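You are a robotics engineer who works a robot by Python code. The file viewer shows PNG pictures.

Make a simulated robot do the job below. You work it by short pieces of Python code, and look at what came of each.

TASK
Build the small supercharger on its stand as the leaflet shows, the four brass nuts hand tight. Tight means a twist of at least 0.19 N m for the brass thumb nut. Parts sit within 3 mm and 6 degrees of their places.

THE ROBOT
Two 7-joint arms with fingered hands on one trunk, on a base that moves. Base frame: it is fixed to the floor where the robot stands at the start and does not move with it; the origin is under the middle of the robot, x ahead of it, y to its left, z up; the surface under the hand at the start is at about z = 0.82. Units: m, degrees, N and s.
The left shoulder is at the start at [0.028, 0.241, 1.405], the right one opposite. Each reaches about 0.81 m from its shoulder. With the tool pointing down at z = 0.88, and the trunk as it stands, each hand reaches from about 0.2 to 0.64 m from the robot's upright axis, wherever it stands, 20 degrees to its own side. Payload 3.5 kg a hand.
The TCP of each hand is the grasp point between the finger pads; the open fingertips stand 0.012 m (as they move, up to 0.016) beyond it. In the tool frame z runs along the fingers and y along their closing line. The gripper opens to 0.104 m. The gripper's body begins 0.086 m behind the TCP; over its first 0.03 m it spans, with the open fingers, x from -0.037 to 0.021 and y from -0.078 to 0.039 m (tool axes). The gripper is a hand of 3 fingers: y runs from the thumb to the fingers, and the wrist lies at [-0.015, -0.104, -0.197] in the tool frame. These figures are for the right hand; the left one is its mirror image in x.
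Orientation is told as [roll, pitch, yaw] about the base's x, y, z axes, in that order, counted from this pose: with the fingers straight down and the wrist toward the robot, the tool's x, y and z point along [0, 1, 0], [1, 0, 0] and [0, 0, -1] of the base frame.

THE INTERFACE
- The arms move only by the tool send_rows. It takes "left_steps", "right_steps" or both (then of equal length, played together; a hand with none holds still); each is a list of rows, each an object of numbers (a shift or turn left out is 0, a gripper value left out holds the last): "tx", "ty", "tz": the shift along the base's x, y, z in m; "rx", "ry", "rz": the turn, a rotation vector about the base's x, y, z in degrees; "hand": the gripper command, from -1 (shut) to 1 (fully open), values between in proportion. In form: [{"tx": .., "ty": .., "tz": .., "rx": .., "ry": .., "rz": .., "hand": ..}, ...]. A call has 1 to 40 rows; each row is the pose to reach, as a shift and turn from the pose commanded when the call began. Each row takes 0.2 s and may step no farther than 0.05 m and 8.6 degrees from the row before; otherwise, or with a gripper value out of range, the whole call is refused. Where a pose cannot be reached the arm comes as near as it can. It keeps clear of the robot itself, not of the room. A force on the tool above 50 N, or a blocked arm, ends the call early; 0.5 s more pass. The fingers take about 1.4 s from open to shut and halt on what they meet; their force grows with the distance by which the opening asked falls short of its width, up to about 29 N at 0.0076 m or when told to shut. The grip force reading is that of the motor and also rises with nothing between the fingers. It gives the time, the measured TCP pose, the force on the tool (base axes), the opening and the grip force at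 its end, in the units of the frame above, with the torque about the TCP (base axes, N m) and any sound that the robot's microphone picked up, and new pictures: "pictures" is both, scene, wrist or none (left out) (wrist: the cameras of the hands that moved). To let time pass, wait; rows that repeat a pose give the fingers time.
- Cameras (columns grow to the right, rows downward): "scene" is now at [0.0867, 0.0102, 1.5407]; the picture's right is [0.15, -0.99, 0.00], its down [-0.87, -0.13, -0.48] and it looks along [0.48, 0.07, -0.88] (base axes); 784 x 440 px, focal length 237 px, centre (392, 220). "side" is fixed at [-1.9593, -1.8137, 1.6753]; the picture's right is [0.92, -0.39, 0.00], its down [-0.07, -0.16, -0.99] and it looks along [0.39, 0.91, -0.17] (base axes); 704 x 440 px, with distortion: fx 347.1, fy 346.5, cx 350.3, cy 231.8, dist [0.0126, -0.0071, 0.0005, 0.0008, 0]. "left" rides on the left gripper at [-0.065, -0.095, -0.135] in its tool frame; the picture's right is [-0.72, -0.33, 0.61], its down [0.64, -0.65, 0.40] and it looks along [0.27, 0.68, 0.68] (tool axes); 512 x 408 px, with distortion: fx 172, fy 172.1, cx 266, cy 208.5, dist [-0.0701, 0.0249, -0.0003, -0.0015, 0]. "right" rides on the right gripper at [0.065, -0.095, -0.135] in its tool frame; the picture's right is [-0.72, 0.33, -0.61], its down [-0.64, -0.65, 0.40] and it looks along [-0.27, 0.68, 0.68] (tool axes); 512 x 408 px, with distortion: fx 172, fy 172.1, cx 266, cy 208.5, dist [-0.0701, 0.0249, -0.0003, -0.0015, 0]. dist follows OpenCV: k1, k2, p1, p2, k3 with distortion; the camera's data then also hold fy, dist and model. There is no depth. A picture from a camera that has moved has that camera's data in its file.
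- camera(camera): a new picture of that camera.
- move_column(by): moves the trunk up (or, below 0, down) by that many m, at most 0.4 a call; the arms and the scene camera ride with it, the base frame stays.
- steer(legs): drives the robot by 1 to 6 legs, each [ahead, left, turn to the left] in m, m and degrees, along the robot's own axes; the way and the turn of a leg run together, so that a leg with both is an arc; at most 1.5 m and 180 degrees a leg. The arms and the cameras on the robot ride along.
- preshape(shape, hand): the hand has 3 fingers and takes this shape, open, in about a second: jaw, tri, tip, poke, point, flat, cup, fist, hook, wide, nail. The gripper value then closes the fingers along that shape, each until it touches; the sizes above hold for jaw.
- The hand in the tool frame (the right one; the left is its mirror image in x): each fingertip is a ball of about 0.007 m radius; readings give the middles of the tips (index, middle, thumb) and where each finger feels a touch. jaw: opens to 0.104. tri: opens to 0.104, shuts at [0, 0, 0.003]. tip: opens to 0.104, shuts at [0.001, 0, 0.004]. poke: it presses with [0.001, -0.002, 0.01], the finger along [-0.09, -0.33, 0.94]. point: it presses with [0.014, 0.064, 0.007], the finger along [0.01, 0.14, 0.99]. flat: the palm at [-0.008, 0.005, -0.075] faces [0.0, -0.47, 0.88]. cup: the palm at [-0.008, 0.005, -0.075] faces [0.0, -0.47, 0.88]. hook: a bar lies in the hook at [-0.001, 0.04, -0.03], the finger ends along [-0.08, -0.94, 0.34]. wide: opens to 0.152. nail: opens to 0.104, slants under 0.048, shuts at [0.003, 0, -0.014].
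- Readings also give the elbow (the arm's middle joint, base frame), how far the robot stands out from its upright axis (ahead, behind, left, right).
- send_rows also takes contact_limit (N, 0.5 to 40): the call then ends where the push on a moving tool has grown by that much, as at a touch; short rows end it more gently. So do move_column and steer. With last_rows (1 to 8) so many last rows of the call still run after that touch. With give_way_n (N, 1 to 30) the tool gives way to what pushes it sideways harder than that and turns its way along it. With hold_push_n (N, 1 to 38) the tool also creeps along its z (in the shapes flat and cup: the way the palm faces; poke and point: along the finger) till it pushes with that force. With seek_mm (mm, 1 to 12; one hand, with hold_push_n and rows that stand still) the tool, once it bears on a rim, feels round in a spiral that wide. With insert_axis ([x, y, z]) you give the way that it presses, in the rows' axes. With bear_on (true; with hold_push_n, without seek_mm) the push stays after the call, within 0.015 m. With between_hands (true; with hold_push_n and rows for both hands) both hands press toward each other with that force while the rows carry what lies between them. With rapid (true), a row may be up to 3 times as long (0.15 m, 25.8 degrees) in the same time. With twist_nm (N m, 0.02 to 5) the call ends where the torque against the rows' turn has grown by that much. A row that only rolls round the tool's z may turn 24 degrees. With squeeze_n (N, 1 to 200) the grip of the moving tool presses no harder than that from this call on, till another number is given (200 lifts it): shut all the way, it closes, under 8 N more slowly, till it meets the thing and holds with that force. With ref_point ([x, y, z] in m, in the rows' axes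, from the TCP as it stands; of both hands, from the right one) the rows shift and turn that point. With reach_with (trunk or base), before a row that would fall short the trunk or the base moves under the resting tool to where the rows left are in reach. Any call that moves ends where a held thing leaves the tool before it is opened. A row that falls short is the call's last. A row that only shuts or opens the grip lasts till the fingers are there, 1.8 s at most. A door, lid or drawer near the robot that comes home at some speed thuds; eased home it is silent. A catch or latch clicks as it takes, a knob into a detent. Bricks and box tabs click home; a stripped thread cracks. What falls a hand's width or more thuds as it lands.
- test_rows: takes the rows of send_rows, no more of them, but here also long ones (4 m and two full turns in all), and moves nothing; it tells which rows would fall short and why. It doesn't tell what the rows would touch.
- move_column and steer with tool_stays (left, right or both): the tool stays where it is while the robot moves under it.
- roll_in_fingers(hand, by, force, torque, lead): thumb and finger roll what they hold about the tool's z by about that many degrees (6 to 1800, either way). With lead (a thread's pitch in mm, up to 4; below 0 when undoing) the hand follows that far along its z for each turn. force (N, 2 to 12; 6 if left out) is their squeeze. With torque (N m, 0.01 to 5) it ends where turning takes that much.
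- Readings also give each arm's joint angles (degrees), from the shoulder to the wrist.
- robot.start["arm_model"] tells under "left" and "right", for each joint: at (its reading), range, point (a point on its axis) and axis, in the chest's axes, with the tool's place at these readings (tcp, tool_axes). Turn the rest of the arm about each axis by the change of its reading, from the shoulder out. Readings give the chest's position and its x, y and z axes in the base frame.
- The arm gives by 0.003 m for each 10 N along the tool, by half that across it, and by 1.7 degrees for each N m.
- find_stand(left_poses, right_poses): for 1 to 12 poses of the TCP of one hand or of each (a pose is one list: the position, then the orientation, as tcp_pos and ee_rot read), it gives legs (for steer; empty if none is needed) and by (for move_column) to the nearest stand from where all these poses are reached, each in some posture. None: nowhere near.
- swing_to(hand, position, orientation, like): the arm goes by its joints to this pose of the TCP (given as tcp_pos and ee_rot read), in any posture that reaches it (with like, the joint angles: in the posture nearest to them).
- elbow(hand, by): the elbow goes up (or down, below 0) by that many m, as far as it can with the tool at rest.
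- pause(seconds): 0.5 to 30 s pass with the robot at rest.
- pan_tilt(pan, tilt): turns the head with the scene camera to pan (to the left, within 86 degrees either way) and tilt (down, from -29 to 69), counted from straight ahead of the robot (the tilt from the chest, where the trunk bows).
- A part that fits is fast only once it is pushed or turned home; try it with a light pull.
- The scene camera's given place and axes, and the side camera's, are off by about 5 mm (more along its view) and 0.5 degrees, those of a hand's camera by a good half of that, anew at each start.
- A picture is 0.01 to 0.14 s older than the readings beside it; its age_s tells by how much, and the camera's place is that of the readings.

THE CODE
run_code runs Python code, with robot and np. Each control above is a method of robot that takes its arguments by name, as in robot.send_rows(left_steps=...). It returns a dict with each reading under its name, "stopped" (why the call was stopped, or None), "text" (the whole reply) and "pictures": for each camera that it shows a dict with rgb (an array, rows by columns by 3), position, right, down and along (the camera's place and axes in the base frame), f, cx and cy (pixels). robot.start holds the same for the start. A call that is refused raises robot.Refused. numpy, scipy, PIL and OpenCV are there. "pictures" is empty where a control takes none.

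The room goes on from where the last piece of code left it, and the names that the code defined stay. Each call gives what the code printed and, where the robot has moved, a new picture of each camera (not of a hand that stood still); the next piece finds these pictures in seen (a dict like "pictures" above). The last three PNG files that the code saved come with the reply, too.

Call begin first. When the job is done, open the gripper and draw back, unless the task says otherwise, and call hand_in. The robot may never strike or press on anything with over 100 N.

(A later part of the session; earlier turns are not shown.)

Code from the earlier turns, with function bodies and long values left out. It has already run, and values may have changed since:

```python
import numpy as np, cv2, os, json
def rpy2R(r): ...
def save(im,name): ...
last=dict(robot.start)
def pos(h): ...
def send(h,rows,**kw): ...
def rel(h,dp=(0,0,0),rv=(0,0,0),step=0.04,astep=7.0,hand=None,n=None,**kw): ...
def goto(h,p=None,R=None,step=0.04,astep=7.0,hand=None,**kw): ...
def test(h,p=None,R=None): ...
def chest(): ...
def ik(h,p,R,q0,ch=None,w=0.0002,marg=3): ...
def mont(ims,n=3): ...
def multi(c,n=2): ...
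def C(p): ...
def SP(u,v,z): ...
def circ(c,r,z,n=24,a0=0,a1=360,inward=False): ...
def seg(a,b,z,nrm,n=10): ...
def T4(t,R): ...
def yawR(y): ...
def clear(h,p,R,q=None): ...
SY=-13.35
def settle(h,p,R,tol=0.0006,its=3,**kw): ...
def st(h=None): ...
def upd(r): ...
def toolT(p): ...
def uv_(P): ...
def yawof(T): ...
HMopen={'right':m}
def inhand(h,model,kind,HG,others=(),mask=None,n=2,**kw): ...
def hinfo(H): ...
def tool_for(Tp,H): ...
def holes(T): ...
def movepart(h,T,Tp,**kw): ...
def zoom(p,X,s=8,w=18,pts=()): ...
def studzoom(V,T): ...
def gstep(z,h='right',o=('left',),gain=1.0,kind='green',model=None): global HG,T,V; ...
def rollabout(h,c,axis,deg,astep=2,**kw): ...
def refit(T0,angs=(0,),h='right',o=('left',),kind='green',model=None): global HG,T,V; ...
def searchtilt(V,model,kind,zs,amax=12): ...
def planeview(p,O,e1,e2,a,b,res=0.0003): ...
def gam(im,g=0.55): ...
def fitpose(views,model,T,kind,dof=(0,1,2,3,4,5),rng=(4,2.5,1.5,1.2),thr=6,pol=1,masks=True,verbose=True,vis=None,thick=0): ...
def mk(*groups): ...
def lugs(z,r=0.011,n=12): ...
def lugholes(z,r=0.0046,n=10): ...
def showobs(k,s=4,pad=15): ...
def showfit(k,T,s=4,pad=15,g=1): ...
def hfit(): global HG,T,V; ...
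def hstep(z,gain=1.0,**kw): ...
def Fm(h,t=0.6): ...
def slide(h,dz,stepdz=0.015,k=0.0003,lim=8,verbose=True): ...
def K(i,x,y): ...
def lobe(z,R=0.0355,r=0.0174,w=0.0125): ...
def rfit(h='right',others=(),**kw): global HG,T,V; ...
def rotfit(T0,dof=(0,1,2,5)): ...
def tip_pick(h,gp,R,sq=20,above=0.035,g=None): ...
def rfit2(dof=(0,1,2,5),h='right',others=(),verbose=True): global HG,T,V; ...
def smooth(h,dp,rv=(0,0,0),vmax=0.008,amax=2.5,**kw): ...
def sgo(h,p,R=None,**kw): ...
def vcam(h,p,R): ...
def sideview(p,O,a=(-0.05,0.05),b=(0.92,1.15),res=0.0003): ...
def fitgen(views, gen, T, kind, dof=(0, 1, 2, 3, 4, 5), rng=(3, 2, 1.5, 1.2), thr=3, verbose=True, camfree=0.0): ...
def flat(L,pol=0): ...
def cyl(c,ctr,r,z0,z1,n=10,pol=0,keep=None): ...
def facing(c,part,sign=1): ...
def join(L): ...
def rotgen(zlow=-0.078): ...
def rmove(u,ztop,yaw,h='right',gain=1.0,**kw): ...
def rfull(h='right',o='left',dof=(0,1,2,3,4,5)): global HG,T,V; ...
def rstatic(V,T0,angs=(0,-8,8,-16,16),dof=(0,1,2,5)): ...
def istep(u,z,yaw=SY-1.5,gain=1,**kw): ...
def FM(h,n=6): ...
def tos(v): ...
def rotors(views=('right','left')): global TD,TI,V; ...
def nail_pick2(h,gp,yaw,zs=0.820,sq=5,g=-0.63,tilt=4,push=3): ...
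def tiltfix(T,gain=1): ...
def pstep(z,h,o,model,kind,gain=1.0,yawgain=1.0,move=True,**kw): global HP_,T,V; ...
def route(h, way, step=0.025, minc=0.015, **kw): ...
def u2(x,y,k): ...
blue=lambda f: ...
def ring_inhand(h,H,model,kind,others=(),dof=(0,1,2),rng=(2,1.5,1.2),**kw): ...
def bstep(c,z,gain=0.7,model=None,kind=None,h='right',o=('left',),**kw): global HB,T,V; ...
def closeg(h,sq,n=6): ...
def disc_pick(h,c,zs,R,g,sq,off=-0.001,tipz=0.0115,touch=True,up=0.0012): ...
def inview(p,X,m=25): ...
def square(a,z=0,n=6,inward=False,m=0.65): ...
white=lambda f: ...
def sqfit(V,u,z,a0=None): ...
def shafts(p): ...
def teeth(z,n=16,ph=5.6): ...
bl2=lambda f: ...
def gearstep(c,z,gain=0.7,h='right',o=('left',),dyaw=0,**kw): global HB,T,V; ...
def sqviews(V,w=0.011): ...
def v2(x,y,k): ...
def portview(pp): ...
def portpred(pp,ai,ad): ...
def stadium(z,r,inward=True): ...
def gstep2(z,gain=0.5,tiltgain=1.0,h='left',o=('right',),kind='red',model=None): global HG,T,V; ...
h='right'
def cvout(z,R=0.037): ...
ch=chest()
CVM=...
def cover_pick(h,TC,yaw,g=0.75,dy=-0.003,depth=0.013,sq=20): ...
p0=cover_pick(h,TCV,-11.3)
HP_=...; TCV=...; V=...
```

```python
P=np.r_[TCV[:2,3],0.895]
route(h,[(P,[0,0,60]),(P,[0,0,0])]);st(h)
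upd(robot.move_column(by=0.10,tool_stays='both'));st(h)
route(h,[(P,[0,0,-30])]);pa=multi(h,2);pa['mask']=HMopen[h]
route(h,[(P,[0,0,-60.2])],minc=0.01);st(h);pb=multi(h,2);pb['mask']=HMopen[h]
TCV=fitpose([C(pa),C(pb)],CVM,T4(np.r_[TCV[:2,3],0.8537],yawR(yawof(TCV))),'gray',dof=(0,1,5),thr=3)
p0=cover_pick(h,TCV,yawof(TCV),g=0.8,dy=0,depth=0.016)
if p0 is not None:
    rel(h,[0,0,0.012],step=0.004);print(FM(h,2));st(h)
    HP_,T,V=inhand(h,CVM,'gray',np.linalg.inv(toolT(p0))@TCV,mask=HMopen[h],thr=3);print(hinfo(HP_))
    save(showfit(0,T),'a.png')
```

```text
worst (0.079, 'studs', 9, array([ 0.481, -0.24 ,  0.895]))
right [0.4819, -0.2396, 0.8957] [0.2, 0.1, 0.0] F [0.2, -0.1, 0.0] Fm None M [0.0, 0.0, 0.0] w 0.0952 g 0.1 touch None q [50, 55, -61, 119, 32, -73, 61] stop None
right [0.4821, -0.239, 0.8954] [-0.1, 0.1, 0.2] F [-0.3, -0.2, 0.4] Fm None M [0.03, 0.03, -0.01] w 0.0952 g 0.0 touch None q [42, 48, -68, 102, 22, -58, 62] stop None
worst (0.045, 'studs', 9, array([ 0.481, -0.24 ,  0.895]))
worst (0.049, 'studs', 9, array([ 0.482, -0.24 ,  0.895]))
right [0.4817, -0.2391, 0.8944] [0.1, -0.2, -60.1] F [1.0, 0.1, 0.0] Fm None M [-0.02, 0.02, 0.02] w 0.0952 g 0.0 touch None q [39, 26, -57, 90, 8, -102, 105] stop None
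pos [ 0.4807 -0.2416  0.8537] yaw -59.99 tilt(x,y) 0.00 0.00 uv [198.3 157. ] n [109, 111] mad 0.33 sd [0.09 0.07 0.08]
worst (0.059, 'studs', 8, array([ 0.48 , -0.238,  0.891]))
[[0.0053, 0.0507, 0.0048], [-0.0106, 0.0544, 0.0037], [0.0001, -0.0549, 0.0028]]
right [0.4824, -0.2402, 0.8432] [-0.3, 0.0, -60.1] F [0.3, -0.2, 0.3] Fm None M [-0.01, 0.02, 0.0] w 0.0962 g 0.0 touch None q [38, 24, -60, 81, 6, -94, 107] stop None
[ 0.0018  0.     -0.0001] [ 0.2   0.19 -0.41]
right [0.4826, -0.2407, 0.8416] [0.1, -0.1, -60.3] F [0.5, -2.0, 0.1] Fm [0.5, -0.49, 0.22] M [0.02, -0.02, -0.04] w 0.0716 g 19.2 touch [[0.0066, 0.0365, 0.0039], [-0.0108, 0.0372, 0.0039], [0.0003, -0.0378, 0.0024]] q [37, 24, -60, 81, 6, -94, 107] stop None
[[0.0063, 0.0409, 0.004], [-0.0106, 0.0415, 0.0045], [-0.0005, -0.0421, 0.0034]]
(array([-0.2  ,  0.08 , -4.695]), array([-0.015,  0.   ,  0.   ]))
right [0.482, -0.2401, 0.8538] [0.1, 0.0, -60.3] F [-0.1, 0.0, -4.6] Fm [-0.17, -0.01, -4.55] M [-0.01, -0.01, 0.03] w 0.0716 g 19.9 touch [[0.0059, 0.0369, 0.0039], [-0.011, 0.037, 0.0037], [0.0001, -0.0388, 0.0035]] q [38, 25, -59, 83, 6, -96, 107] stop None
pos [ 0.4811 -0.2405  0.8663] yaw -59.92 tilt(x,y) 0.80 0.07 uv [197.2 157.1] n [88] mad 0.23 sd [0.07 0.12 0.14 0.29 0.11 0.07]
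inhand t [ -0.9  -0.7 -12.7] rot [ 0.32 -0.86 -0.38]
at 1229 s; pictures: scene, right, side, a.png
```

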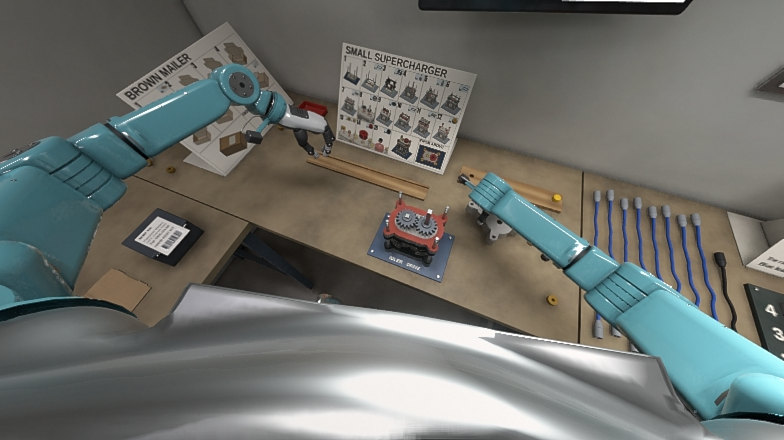

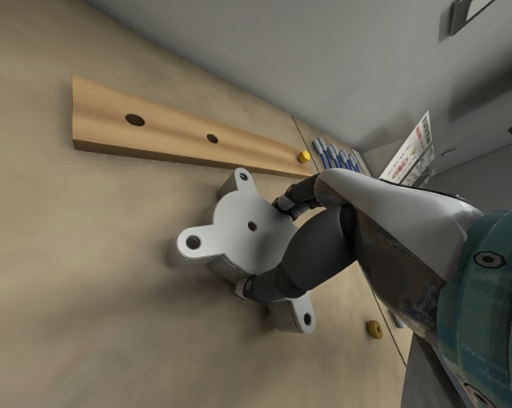

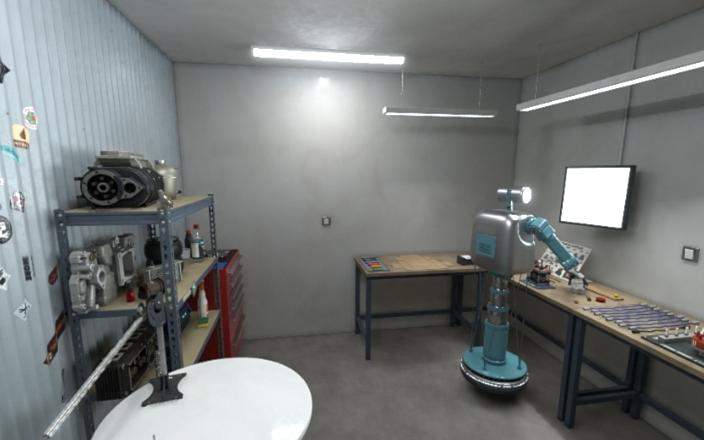

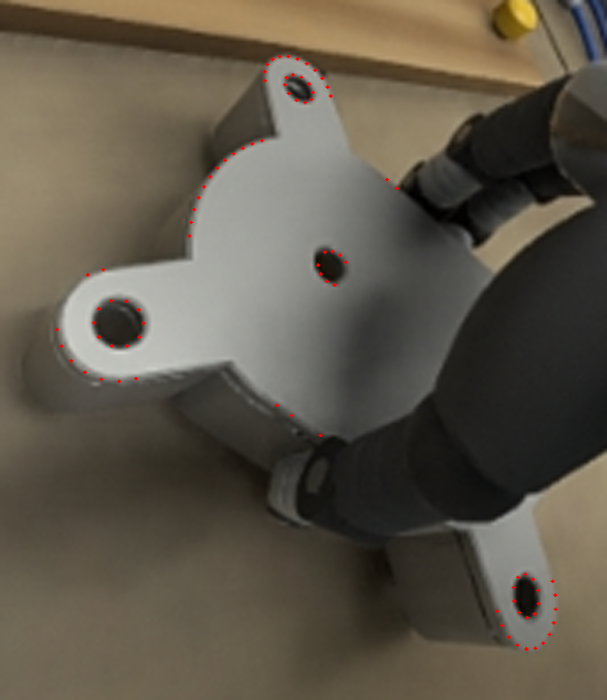

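```python
sgo(h,[0.48,-0.24,0.90],[0,0,-13.35],vmax=0.01,amax=4)
sgo(h,[0.46,-0.22,0.96],None,vmax=0.012)
upd(robot.move_column(by=0.11,tool_stays='left'));st()
goto('left',[0.46,0.19,1.03],[0,0,-65],step=0.03)
Tp=T4(SP(0,0,1.078),yawR(SY));p_,R_=tool_for(Tp,HP_);print(test(h,p_,R_)[:100],pos(h))
if pos(h)[2]>1.06 and last['right_width']>0.06:
    sgo(h,p_,R_,vmax=0.012);st(h)
    ck=dict(h='right',o=('left',),model=CVM,kind='gray')
    pstep(0,move=False,**ck)
    pstep(1.045,**ck);pstep(1.039,gain=0.7,**ck)
    save(mont([showfit(0,T),showfit(1,T)],2),'a.png')
```

```text
left [0.5206, 0.2603, 0.9986] [-0.2, -0.1, -59.9] F [-0.3, 0.6, -0.1] Fm None M [-0.03, 0.02, 0.04] w 0.0077 g 0.0 touch None q [51, 40, -65, 62, 97, -49, -58] stop None
right [0.4605, -0.2186, 1.0685] [-0.1, 0.3, -13.1] F [-0.5, 0.1, -5.7] Fm None M [-0.03, -0.06, -0.04] w 0.0719 g 19.9 touch [[0.0038, 0.0386, 0.0038], [-0.0109, 0.0372, 0.005], [-0.0012, -0.0387, 0.003]] q [24, 33, -38, 112, 11, -87, 55] stop None
every row is in reach
right fingertips at the last pose, as now bent (base frame): [[0.416, -0.018,  [ 0.4609 -0.219   1.0688]
right [0.3753, -0.0137, 1.0648] [0.5, -0.2, -13.7] F [0.5, -0.1, -5.2] Fm None M [-0.01, -0.01, 0.02] w 0.0706 g 19.9 touch [[0.0062, 0.0358, 0.0035], [-0.0106, 0.0371, 0.0041], [0.0001, -0.0389, 0.0026]] q [24, 5, -59, 110, -13, -105, 68] stop None
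pos [ 0.3745 -0.0148  1.0758] yaw -13.23 tilt(x,y) -0.76 -1.14 uv [2.2 1.3] n [81, 127] mad 0.32 sd [0.09 0.08 0.07 0.07 0.09 0.08]
inhand t [ -1.8  -0.7 -11.9] rot [-0.22  0.64 -0.42] [[2.3, 1.2, 78.8], [2.1, 1.2, 79.5], [2.1, 1.5, 76.9], [2.3, 1.5, 76.2]] [0.5, -0.1, -5.2] [-0.01, -0.01, 0.02]
pos [ 0.3733 -0.0115  1.0453] yaw -13.29 tilt(x,y) -0.26 -0.72 uv [-0.8 -0.6] n [82, 133] mad 0.31 sd [0.08 0.09 0.08 0.07 0.1  0.08]
inhand t [ -1.7  -1.1 -12.3] rot [-0.12  0.79 -0.27] [[-0.7, -0.6, 48.0], [-0.8, -0.6, 48.1], [-0.8, -0.5, 46.6], [-0.7, -0.5, 46.5]] [0.3, 0.0, -5.0] [0.03, -0.06, 0.0]
pos [ 0.3733 -0.012   1.0385] yaw -13.55 tilt(x,y) -0.30 0.26 uv [-0.3 -0.4] n [77, 137] mad 0.35 sd [0.09 0.11 0.1  0.09 0.12 0.08]
inhand t [ -1.5  -0.9 -12.8] rot [-0.48  0.9  -0.6 ] [[-0.4, -0.2, 40.0], [-0.1, -0.2, 40.6], [-0.1, -0.6, 40.9], [-0.4, -0.6, 40.4]] [-0.5, -1.2, -4.0] [0.04, -0.02, 0.03]
at 1247 s; pictures: scene, right, left, side, a.png
```

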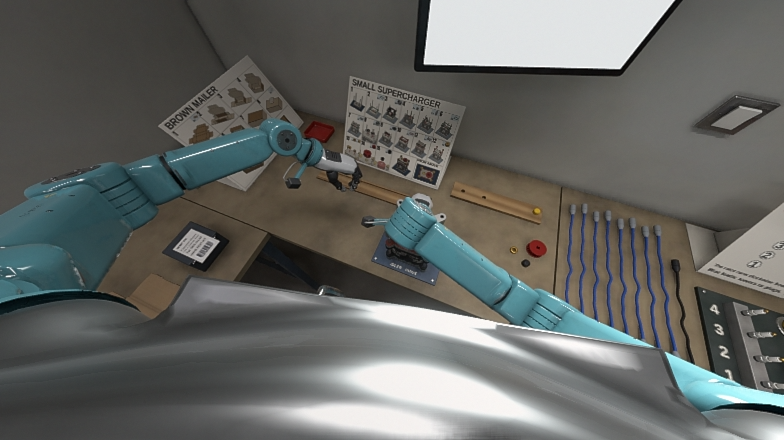

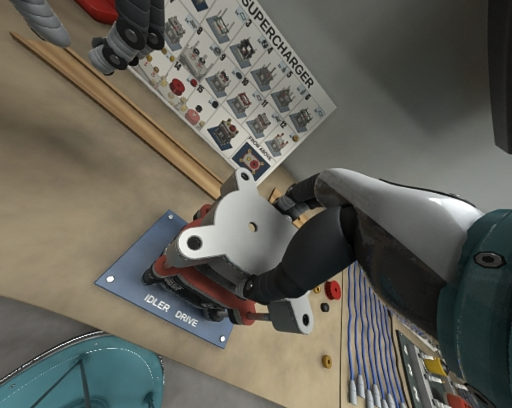

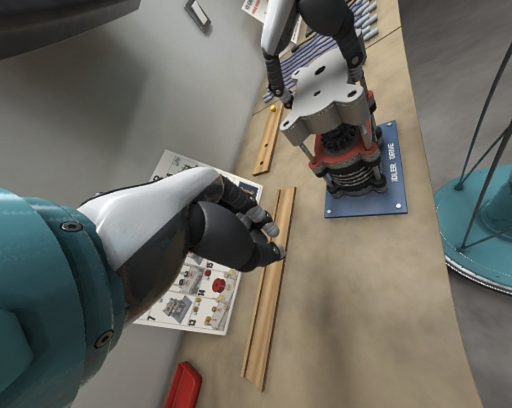

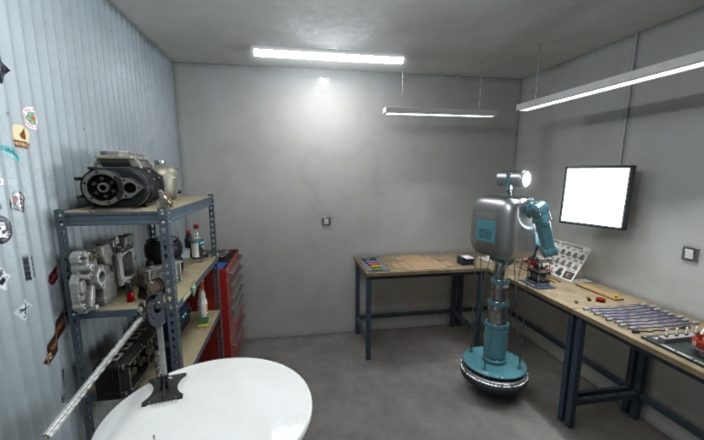

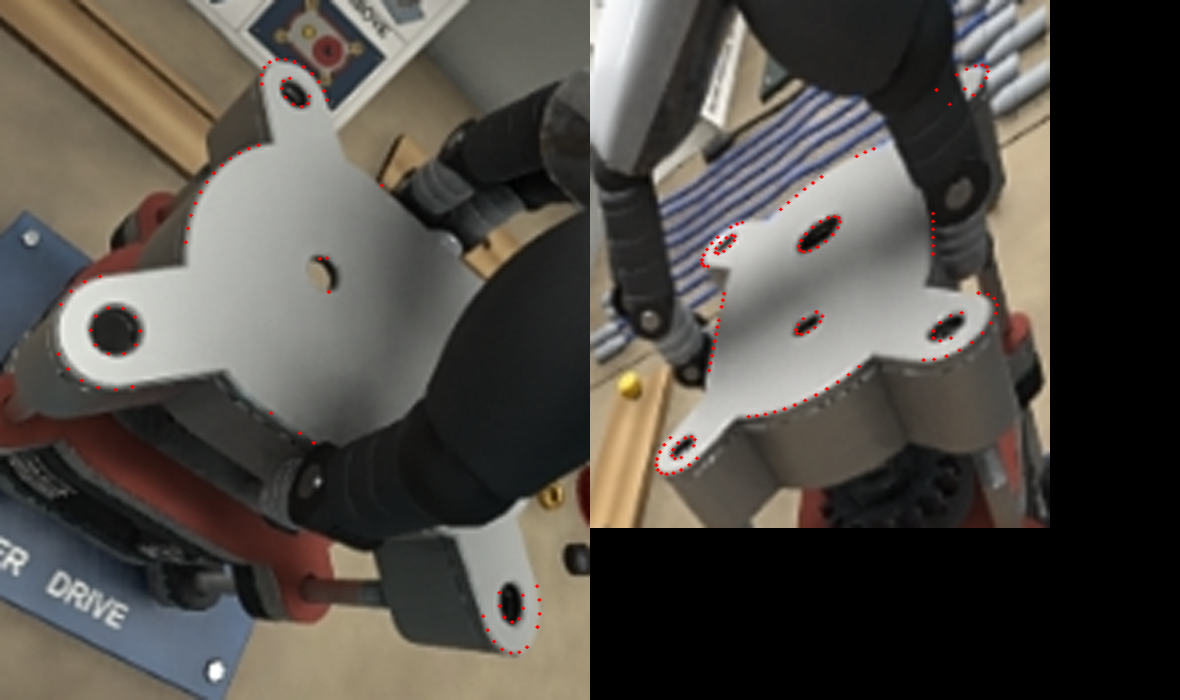

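```python
import inspect,time
st()
```

```text
left [0.4609, 0.191, 1.0317] [0.1, 0.1, -64.8] F [0.1, -0.8, 0.8] Fm None M [-0.02, 0.01, -0.01] w 0.0077 g 0.0 touch None q [50, 47, -69, 89, 84, -47, -35] stop None
right [0.3739, -0.0112, 1.0255] [-1.1, 0.1, -14.2] F [-0.5, -1.2, -4.0] Fm None M [0.04, -0.02, 0.03] w 0.0706 g 19.8 touch [[0.0067, 0.0358, 0.005], [-0.0111, 0.0371, 0.0045], [0.0008, -0.0387, 0.0032]] q [23, 5, -61, 104, -15, -100, 70] stop None
at 1247 s; pictures: none, as the robot has not moved
```

```python
ck=dict(h='right',o=('left',),model=CVM,kind='gray')
pstep(1.035,gain=0.6,**ck)
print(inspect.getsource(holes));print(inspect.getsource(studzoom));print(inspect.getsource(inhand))
```

```text
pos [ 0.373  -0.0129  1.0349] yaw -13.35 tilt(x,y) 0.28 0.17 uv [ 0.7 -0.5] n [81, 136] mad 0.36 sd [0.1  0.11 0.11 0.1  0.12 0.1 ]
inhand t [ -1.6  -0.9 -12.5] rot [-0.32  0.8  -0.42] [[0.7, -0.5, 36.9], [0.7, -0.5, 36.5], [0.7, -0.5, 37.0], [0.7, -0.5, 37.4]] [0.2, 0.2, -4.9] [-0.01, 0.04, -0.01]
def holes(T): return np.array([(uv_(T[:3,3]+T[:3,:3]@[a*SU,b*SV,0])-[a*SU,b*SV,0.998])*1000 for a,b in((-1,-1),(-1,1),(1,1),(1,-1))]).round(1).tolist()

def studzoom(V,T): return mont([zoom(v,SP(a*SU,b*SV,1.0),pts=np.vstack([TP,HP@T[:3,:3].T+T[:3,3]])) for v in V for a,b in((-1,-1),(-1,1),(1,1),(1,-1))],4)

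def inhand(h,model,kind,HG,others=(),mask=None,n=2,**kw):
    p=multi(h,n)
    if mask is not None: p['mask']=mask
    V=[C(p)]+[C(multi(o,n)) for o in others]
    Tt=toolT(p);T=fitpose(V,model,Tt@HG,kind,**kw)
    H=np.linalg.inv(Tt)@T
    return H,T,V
at 1248 s; pictures: scene, right, side
```

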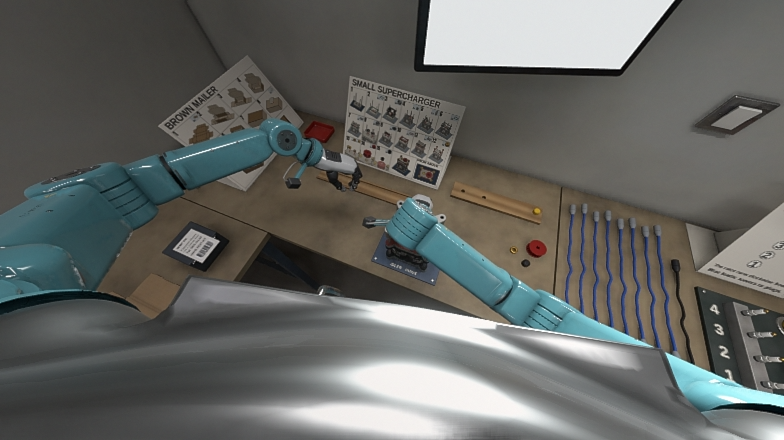

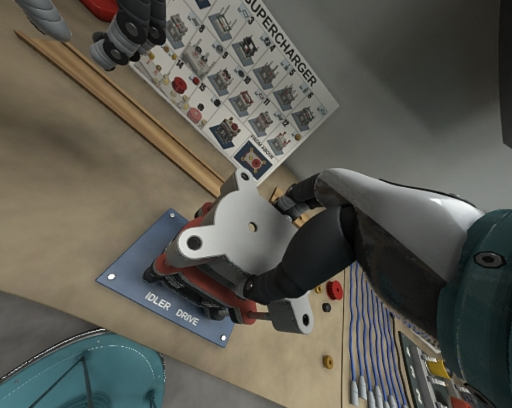

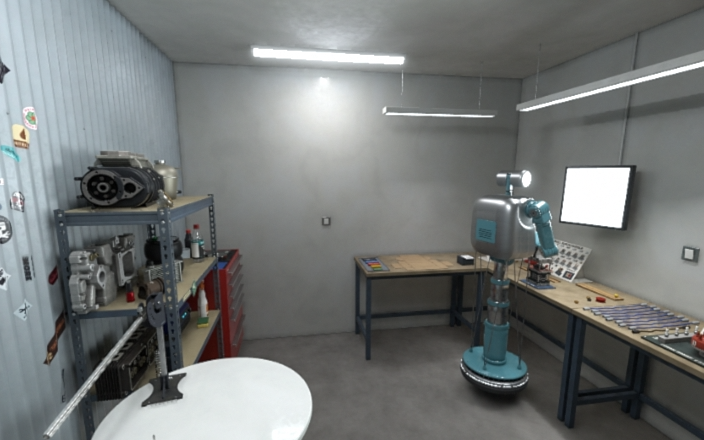

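```python
pstep(1.034,gain=0.6,**ck)
hh=np.array(holes(T))[:,:2]
if np.abs(hh).max()<0.7:
    pstep(1.027,gain=0.4,yawgain=0,contact_limit=4,**ck)
st('right')
```

```text
pos [ 0.3741 -0.0135  1.0335] yaw -13.66 tilt(x,y) 0.10 0.04 uv [1.1 0.7] n [84, 137] mad 0.36 sd [0.11 0.12 0.12 0.09 0.13 0.11]
inhand t [ -1.6  -1.2 -12.4] rot [-0.09  0.8  -0.2 ] [[0.8, 1.0, 35.5], [1.3, 1.0, 35.4], [1.3, 0.3, 35.5], [0.8, 0.3, 35.6]] [0.7, -0.7, -3.8] [0.0, -0.02, 0.02]
right [0.3742, -0.0121, 1.0213] [-0.9, 0.2, -13.9] F [0.7, -0.7, -3.8] Fm None M [0.0, -0.02, 0.02] w 0.0706 g 20.2 touch [[0.0062, 0.0367, 0.0042], [-0.011, 0.0364, 0.004], [0.0006, -0.0396, 0.0022]] q [22, 5, -61, 103, -15, -99, 70] stop None
at 1248 s; pictures: scene, side
```

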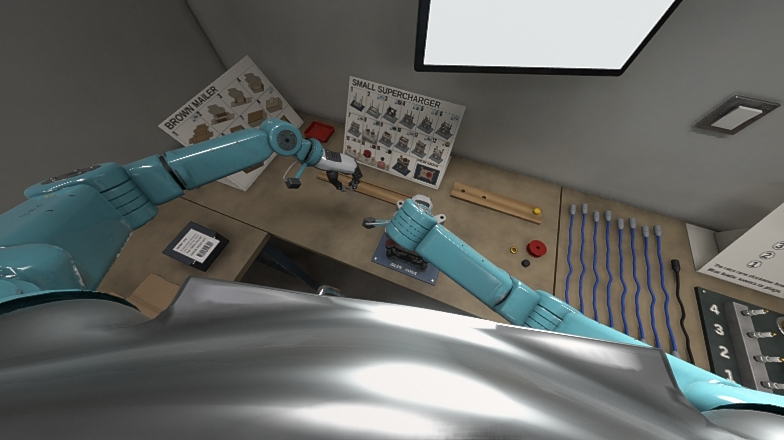

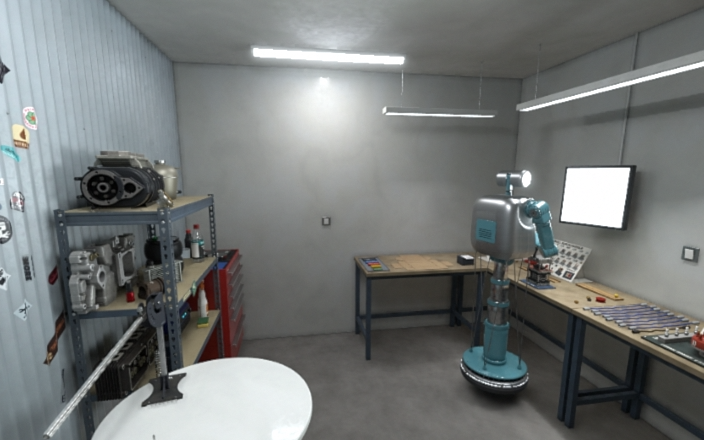

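```python
pstep(1.0335,gain=0.6,**ck)
hh=np.array(holes(T))[:,:2]
if np.abs(hh).max()>0.7: pstep(1.0335,gain=0.6,**ck)
hh=np.array(holes(T))[:,:2]
if np.abs(hh).max()<0.9:
    pstep(1.027,gain=0.4,yawgain=0,contact_limit=4,**ck)
st('right')
```

```text
pos [ 0.3736 -0.0125  1.034 ] yaw -12.99 tilt(x,y) -0.05 0.17 uv [ 0.1 -0.1] n [83, 141] mad 0.36 sd [0.1  0.14 0.12 0.1  0.13 0.1 ]
inhand t [ -1.7  -0.5 -11.6] rot [-0.19  0.65 -0.33] [[0.4, -0.4, 35.8], [-0.1, -0.4, 35.9], [-0.1, 0.3, 36.2], [0.4, 0.3, 36.1]] [-0.7, -0.7, -5.3] [0.0, 0.0, 0.0]
pos [ 0.3741 -0.0127  1.028 ] yaw -13.56 tilt(x,y) 0.12 -0.04 uv [0.3 0.4] n [79, 137] mad 0.42 sd [0.13 0.16 0.14 0.11 0.17 0.11]
inhand t [ -1.8  -1.1 -11.7] rot [-0.15  0.38  0.08] [[0.1, 0.6, 30.1], [0.4, 0.6, 29.9], [0.4, 0.2, 29.9], [0.1, 0.2, 30.1]] [1.4, -2.3, -4.6] [-0.02, 0.04, -0.06]
right [0.3754, -0.0111, 1.017] [-0.4, 0.3, -13.5] F [1.4, -2.3, -4.6] Fm None M [-0.02, 0.04, -0.06] w 0.0706 g 20.1 touch [[0.0054, 0.0374, 0.0039], [-0.0111, 0.0368, 0.0037], [-0.0001, -0.0388, 0.0029]] q [22, 5, -61, 103, -15, -98, 70] stop None
at 1250 s; pictures: scene, right, side
```

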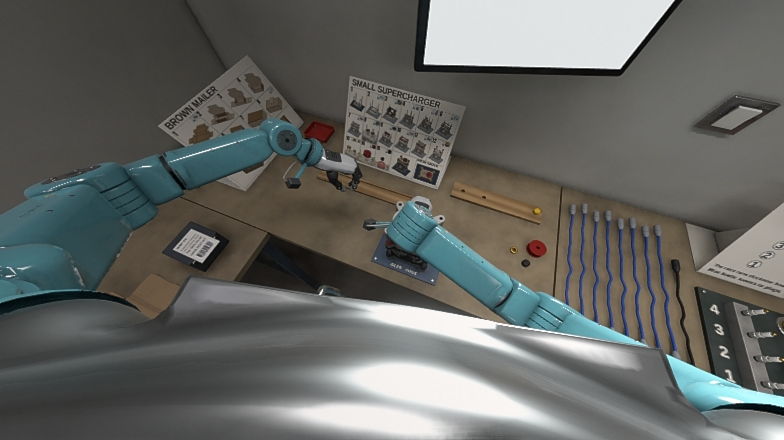

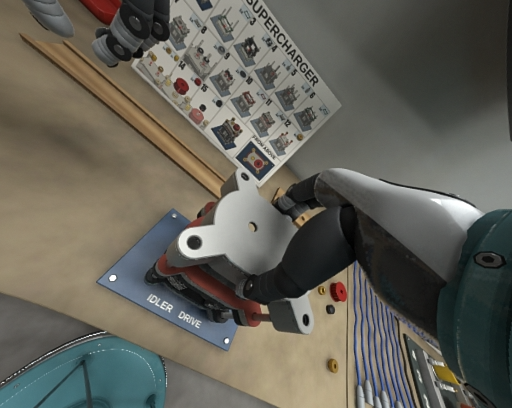

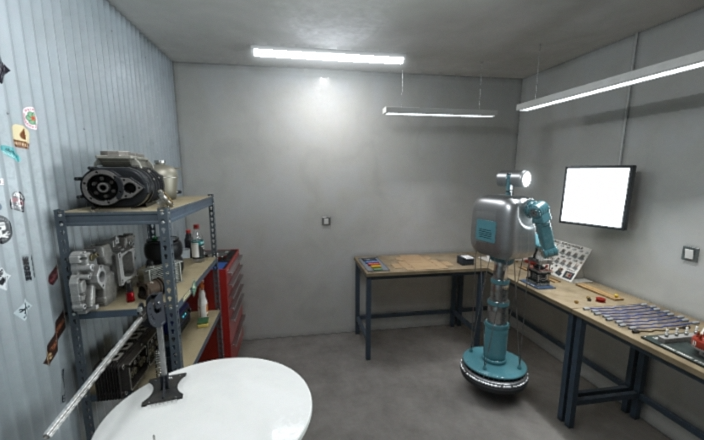

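```python
for z in (1.019,1.009,0.999):
    pstep(z,gain=0.4,yawgain=0,contact_limit=4,**ck)
    if last['stopped'] or last['right_finger_force']<10: break
st('right')
```

```text
pos [ 0.3735 -0.0129  1.0203] yaw -13.40 tilt(x,y) -0.04 0.12 uv [ 0.5 -0.1] n [75, 141] mad 0.36 sd [0.1  0.12 0.11 0.1  0.13 0.09]
inhand t [ -2.2  -0.4 -11.7] rot [-0.26  0.29 -0.09] [[0.5, -0.0, 22.2], [0.6, -0.0, 22.3], [0.6, -0.1, 22.5], [0.5, -0.1, 22.4]] [3.4, -3.3, -4.1] [-0.01, -0.03, -0.05]
>> stopped in row 3 (right hand): the force on the tool changed by as much as was asked; the commanded pose now lies on the row's line, as far along as the tool got
STOPPED: stopped in row 3 (right hand): the force on the tool changed by as much as was asked; the commanded pose now lies on the row's line, as far along as the tool got
pos [ 0.3743 -0.0123  1.0152] yaw -13.40 tilt(x,y) 0.10 0.13 uv [-0.1  0.5] n [83, 137] mad 0.37 sd [0.1  0.14 0.13 0.11 0.14 0.09]
inhand t [ -2.3  -0.6 -11.8] rot [-0.16  0.12 -0.13] [[-0.2, 0.6, 17.1], [-0.1, 0.6, 17.1], [-0.1, 0.5, 17.4], [-0.2, 0.5, 17.4]] [1.8, -2.7, -5.2] [0.0, 0.0, -0.04]
right [0.3749, -0.0108, 1.004] [-0.3, 0.2, -13.6] F [1.8, -2.7, -5.2] Fm None M [0.0, 0.0, -0.04] w 0.0708 g 19.9 touch [[0.0045, 0.0371, 0.0049], [-0.0107, 0.0369, 0.0039], [-0.0008, -0.038, 0.0034]] q [22, 6, -62, 101, -15, -96, 72] stop stopped in row 3 (right hand): the force on the tool changed by as much as was asked; the commanded pose now lies on the row's line, as far along as the tool got
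at 1252 s; pictures: scene, right, side
```

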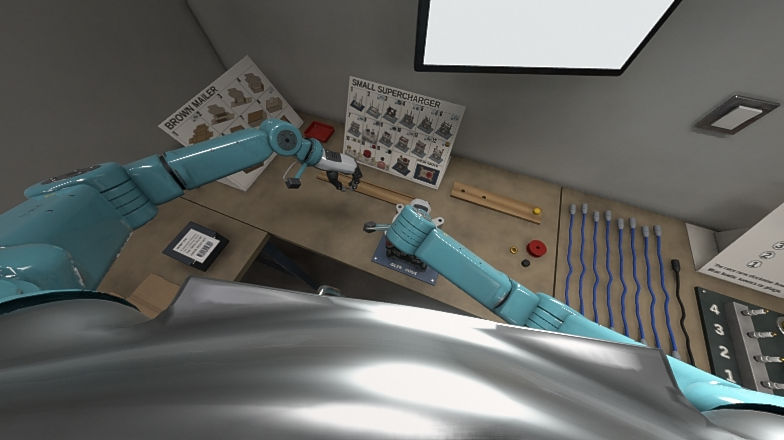

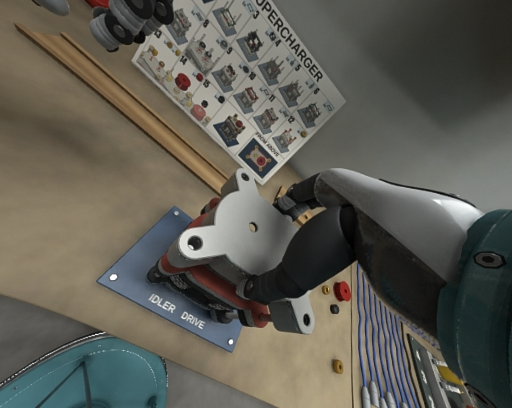

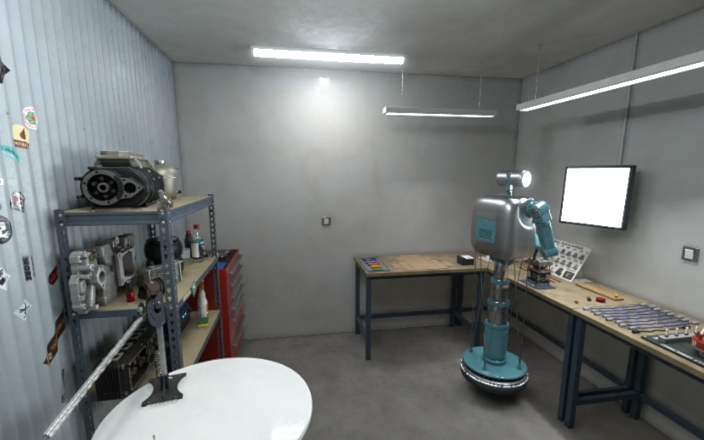

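```python
def ease_down(h,dz,k=0.0002,lim=6):
    F=np.array(last[h+'_wrist_force']);d=np.r_[np.clip(F[:2]*k,-0.0008,0.0008),-dz]
    rel(h,d,step=0.003,contact_limit=lim)
for i in range(3):
    ease_down('right',0.008)
    pstep(0,move=False,**ck)
    if last['stopped'] or last['right_finger_force']<10 or T[2,3]<0.99: break
st('right')
```

```text
>> stopped in row 3 (right hand): the force on the tool changed by as much as was asked; the commanded pose now lies on the row's line, as far along as the tool got
STOPPED: stopped in row 3 (right hand): the force on the tool changed by as much as was asked; the commanded pose now lies on the row's line, as far along as the tool got
pos [ 0.3742 -0.0124  1.0153] yaw -13.34 tilt(x,y) 0.17 0.17 uv [-0.1  0.5] n [81, 139] mad 0.39 sd [0.11 0.14 0.13 0.12 0.15 0.1 ]
inhand t [ -2.3  -0.7 -11.8] rot [-0.17  0.17 -0.13] [[-0.1, 0.5, 17.2], [-0.1, 0.5, 17.0], [-0.1, 0.5, 17.4], [-0.1, 0.5, 17.6]] [1.1, -1.9, -4.3] [-0.02, -0.05, -0.07]
right [0.3749, -0.0109, 1.004] [-0.5, 0.3, -13.5] F [1.1, -1.9, -4.3] Fm None M [-0.02, -0.05, -0.07] w 0.0705 g 20.0 touch [[0.006, 0.0372, 0.0048], [-0.011, 0.0378, 0.0043], [-0.0006, -0.0391, 0.0028]] q [22, 6, -61, 100, -15, -96, 72] stop stopped in row 3 (right hand): the force on the tool changed by as much as was asked; the commanded pose now lies on the row's line, as far along as the tool got
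at 1254 s; pictures: scene, side
```

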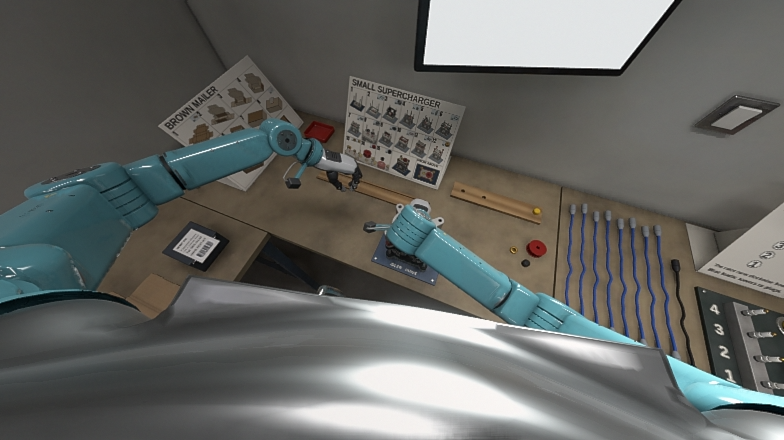

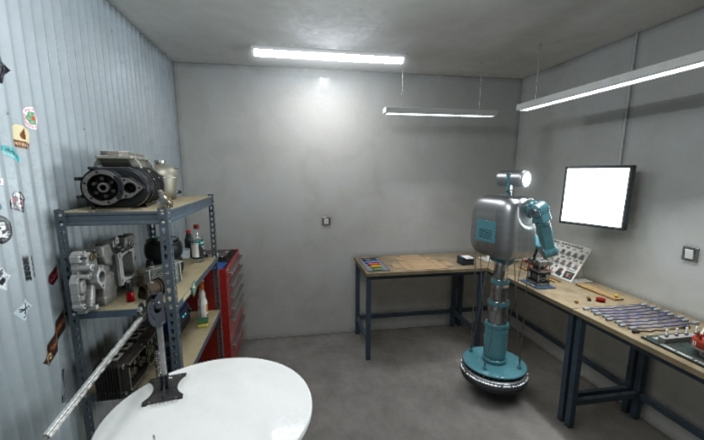

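```python
print(last['text'])
p=multi('left',3)
save(zoom(C(p),SP(0,0,0.985),r=70,s=7) if 'r=' in inspect.getsource(zoom) else p['rgb'],'a.png') if False else None
```

```text
time: 1253.5
left_tcp_pos: [0.4603, 0.1901, 1.0316]
left_ee_rot: [0.1, 0.1, -64.8]
left_wrist_force: [-0.6, 0.1, -0.2]
left_moment: [0.02, -0.02, -0.02]
left_width: 0.0077
left_finger_force: 0.0
left_shape: jaw
left_fingertips: [[-0.0064, 0.0108, 0.0039], [0.0114, 0.0113, 0.0028], [0.0008, -0.0124, 0.0028]]
left_joint angles: [50.1, 47.1, -69.3, 88.9, 83.8, -46.8, -35.3]
left_elbow: [0.2048, 0.4431, 1.2936]
right_tcp_pos: [0.3749, -0.0109, 1.004]
right_ee_rot: [-0.5, 0.3, -13.5]
right_wrist_force: [1.1, -1.9, -4.3]
right_moment: [-0.02, -0.05, -0.07]
right_width: 0.0705
right_finger_force: 20.0
right_shape: jaw
right_fingertips: [[0.0064, 0.0408, 0.0031], [-0.0117, 0.0412, 0.0041], [-0.0007, -0.0433, 0.0025]]
right_touch: [[0.006, 0.0372, 0.0048], [-0.011, 0.0378, 0.0043], [-0.0006, -0.0391, 0.0028]]
right_joint angles: [21.6, 5.6, -61.4, 100.5, -14.7, -95.6, 71.9]
right_elbow: [0.1451, -0.244, 1.1568]
right joints allow a turn about the tool's z of: [20.0, -240.0]
trunk travel left (down, up): [-0.529, 0.226]
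robot x, y, heading: [0.002, -0.0014, -0.1]
stands out: [0.501, 0.24, 0.516, 0.309]
chest position: [0.006, -0.0, 1.4346]
chest axes: [[0.9999, 0.0, -0.016], [0.0, 1.0, 0.0004], [0.016, -0.0004, 0.9999]]
head pan, tilt: [8.8, 61.3]
stopped in row 3 (right hand): the force on the tool changed by as much as was asked; the commanded pose now lies on the row's line, as far along as the tool got
at 1254 s; pictures: none, as the robot has not moved
```

```python
pl=C(multi('left',3));pr=C(multi('right',3))
save(gam(zoom(pl,SP(0,0,0.985),s=9,w=55),0.7),'a.png')
save(gam(zoom(pr,SP(0,0,0.985),s=5,w=100),0.7),'b.png')
```

```text
at 1254 s; pictures: a.png, b.png
```

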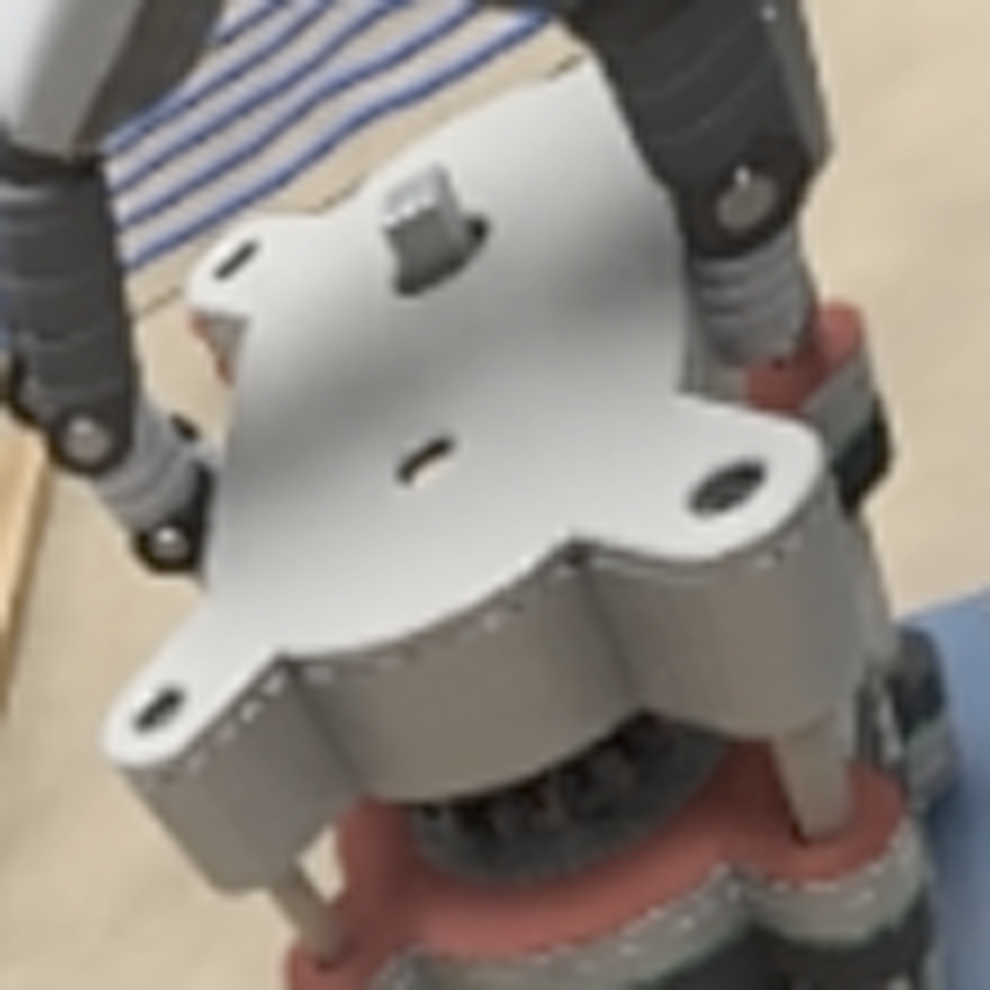

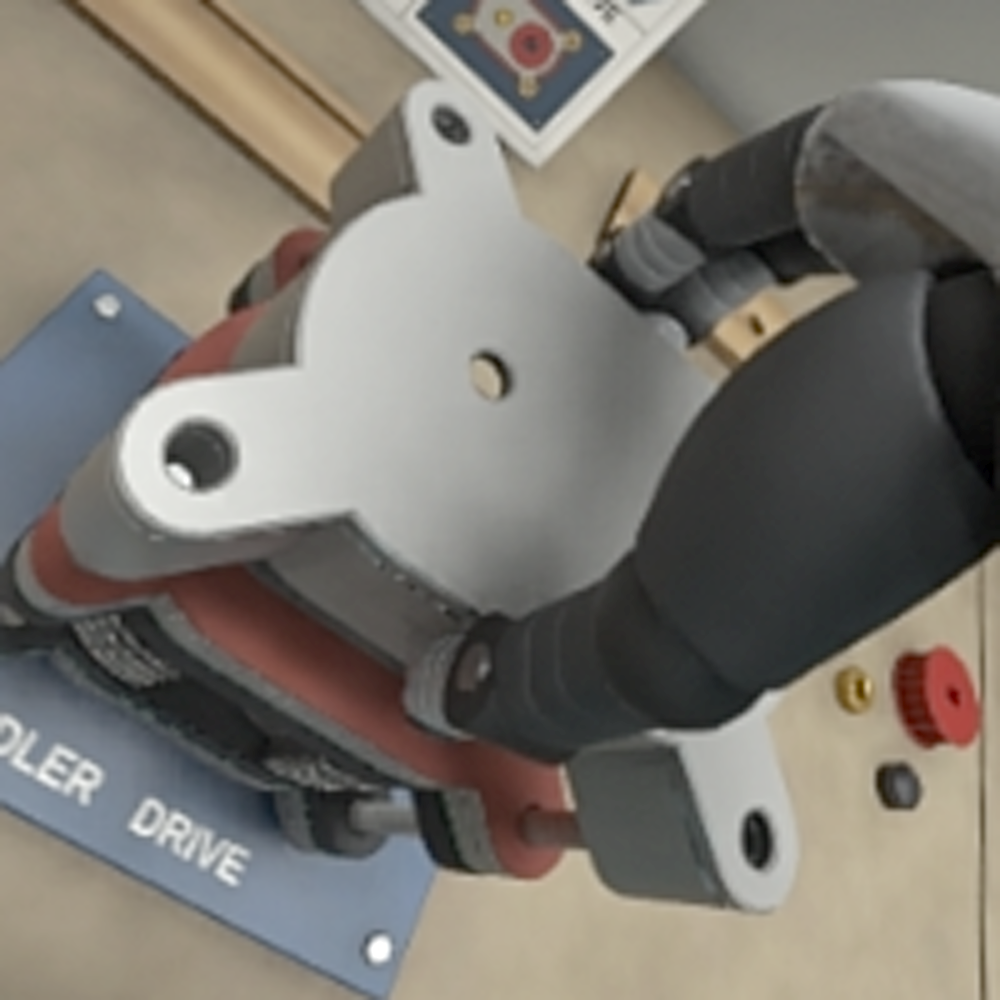

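```python
print(FM('right',1.0) if 'FM' in globals() else None)
send('right',[{}]*10,hold_push_n=6,seek_mm=1.5)
print(last['text'][-400:]);st('right')
pstep(0,move=False,**ck)
```

```text
Traceback (most recent call last):
  File "code186", line 1, in <module>
    print(FM('right',1.0) if 'FM' in globals() else None)
          ~~^^^^^^^^^^^^^
  File "code85", line 4, in FM
    for i in range(n):
             ~~~~~^^^
TypeError: 'float' object cannot be interpreted as an integer
at 1254 s; pictures: none, as the robot has not moved
```

```python
print(Fm('right',1.0))
send('right',[{}]*10,hold_push_n=6,seek_mm=1.5)
print(last['text'][-400:]);st('right')
pstep(0,move=False,**ck)
```

```text
[ 1.59 -2.25 -3.58]
>> the right tool went since the first touch: [0.0011, -0.0013, -0.0275] | stopped in row 10 (right hand): it sank and bears again, or is held from two sides; the commanded pose is now the measured one
STOPPED: stopped in row 10 (right hand): it sank and bears again, or is held from two sides; the commanded pose is now the measured one
unk travel left (down, up): [-0.528, 0.226]
robot x, y, heading: [0.002, -0.0014, -0.1]
stands out: [0.501, 0.24, 0.516, 0.309]
chest position: [0.0062, 0.0004, 1.4346]
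chest axes: [[0.9999, 0.0, -0.0162], [0.0, 1.0, 0.0], [0.0162, 0.0, 0.9999]]
head pan, tilt: [8.8, 61.3]
stopped in row 10 (right hand): it sank and bears again, or is held from two sides; the commanded pose is now the measured one
right [0.3753, -0.0115, 0.9764] [-0.6, -2.9, -12.6] F [1.5, 0.0, 0.7] Fm [0.4, -0.91, -1.18] M [0.05, 0.19, -0.03] w 0.0646 g 20.2 touch [[0.0064, 0.036, 0.0043], [-0.0105, 0.0363, 0.0042], [-0.0001, -0.0392, 0.003]] q [19, 6, -63, 96, -19, -90, 74] stop stopped in row 10 (right hand): it sank and bears again, or is held from two sides; the commanded pose is now the measured one
pos [ 0.3745 -0.0129  0.9847] yaw -13.48 tilt(x,y) 0.38 2.79 uv [0.3 0.9] n [63, 101] mad 0.53 sd [0.21 0.23 0.29 0.29 0.3  0.18]
inhand t [-1.7 -0.7 -8.8] rot [ 2.59 -2.2   0.75] [[0.3, 1.1, -16.3], [0.5, 1.1, -15.9], [0.4, 0.8, -10.3], [0.2, 0.8, -10.7]] [1.5, 0.0, 0.7] [0.05, 0.19, -0.03]
at 1263 s; pictures: scene, right, side
```

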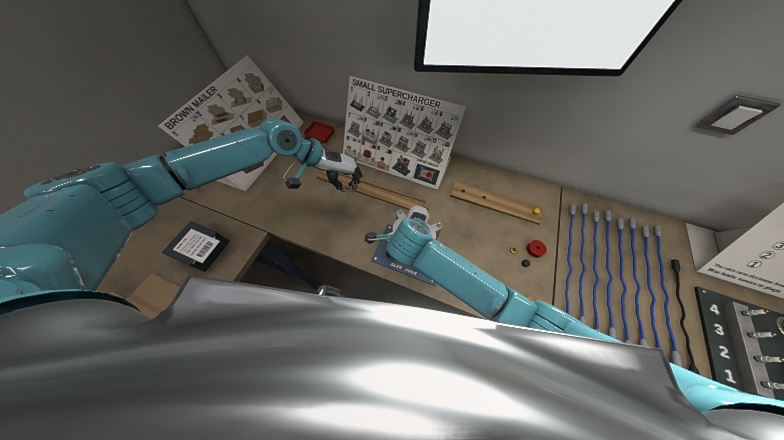

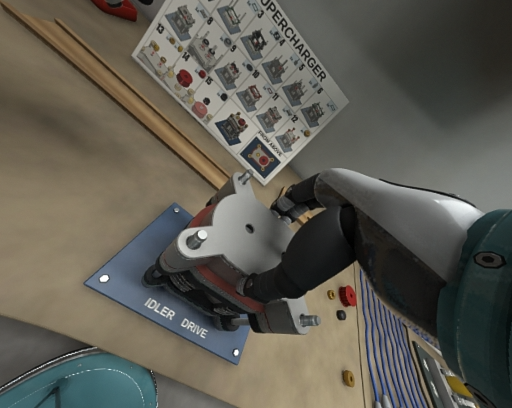

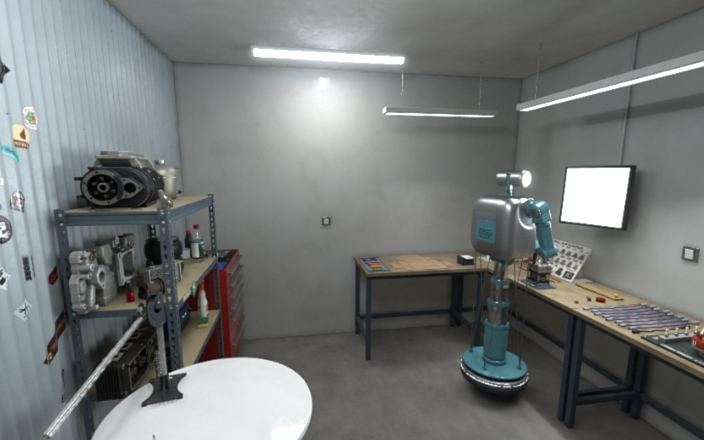

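```python
send('right',[{'hand':0.85}]*2);st('right')
rel('right',[0,0,0.02],step=0.008,contact_limit=5);st('right')
if not last['stopped']:
    goto('right',pos('right')+[0,0,0.045],[0,0,-13.5],step=0.02)
pl=C(multi('left',3));pr=multi('right',3);pr['mask']=HMopen['right'];pr=C(pr)
T=fitpose([pr,pl],CVM,T4(SP(0,0,0.982),yawR(SY)),'gray');print(holes(T))
save(gam(zoom(pl,SP(0,0,0.975),s=9,w=55),0.7),'a.png')
save(gam(zoom(pr,SP(0,0,0.975),s=7,w=70),0.7),'b.png')
```

```text
right [0.3759, -0.0129, 0.9772] [-0.5, -3.3, -12.8] F [-0.2, 0.4, 0.4] Fm [0.04, -0.06, 0.24] M [0.02, -0.01, 0.0] w 0.0942 g 0.0 touch None q [19, 6, -63, 96, -20, -89, 74] stop None
right [0.3754, -0.0117, 0.9945] [-0.4, -3.4, -12.6] F [0.1, 0.4, 0.4] Fm None M [0.03, -0.01, 0.01] w 0.0942 g 0.0 touch None q [20, 6, -63, 100, -20, -92, 73] stop None
pos [ 0.374  -0.0118  0.9828] yaw -13.38 tilt(x,y) 0.22 0.64 uv [-0.5  0.1] n [100, 110] mad 0.41 sd [0.13 0.16 0.22 0.2  0.28 0.12]
[[-0.6, 0.2, -15.9], [-0.5, 0.2, -16.0], [-0.5, 0.1, -14.6], [-0.6, 0.1, -14.5]]
at 1268 s; pictures: scene, right, side, a.png, b.png
```

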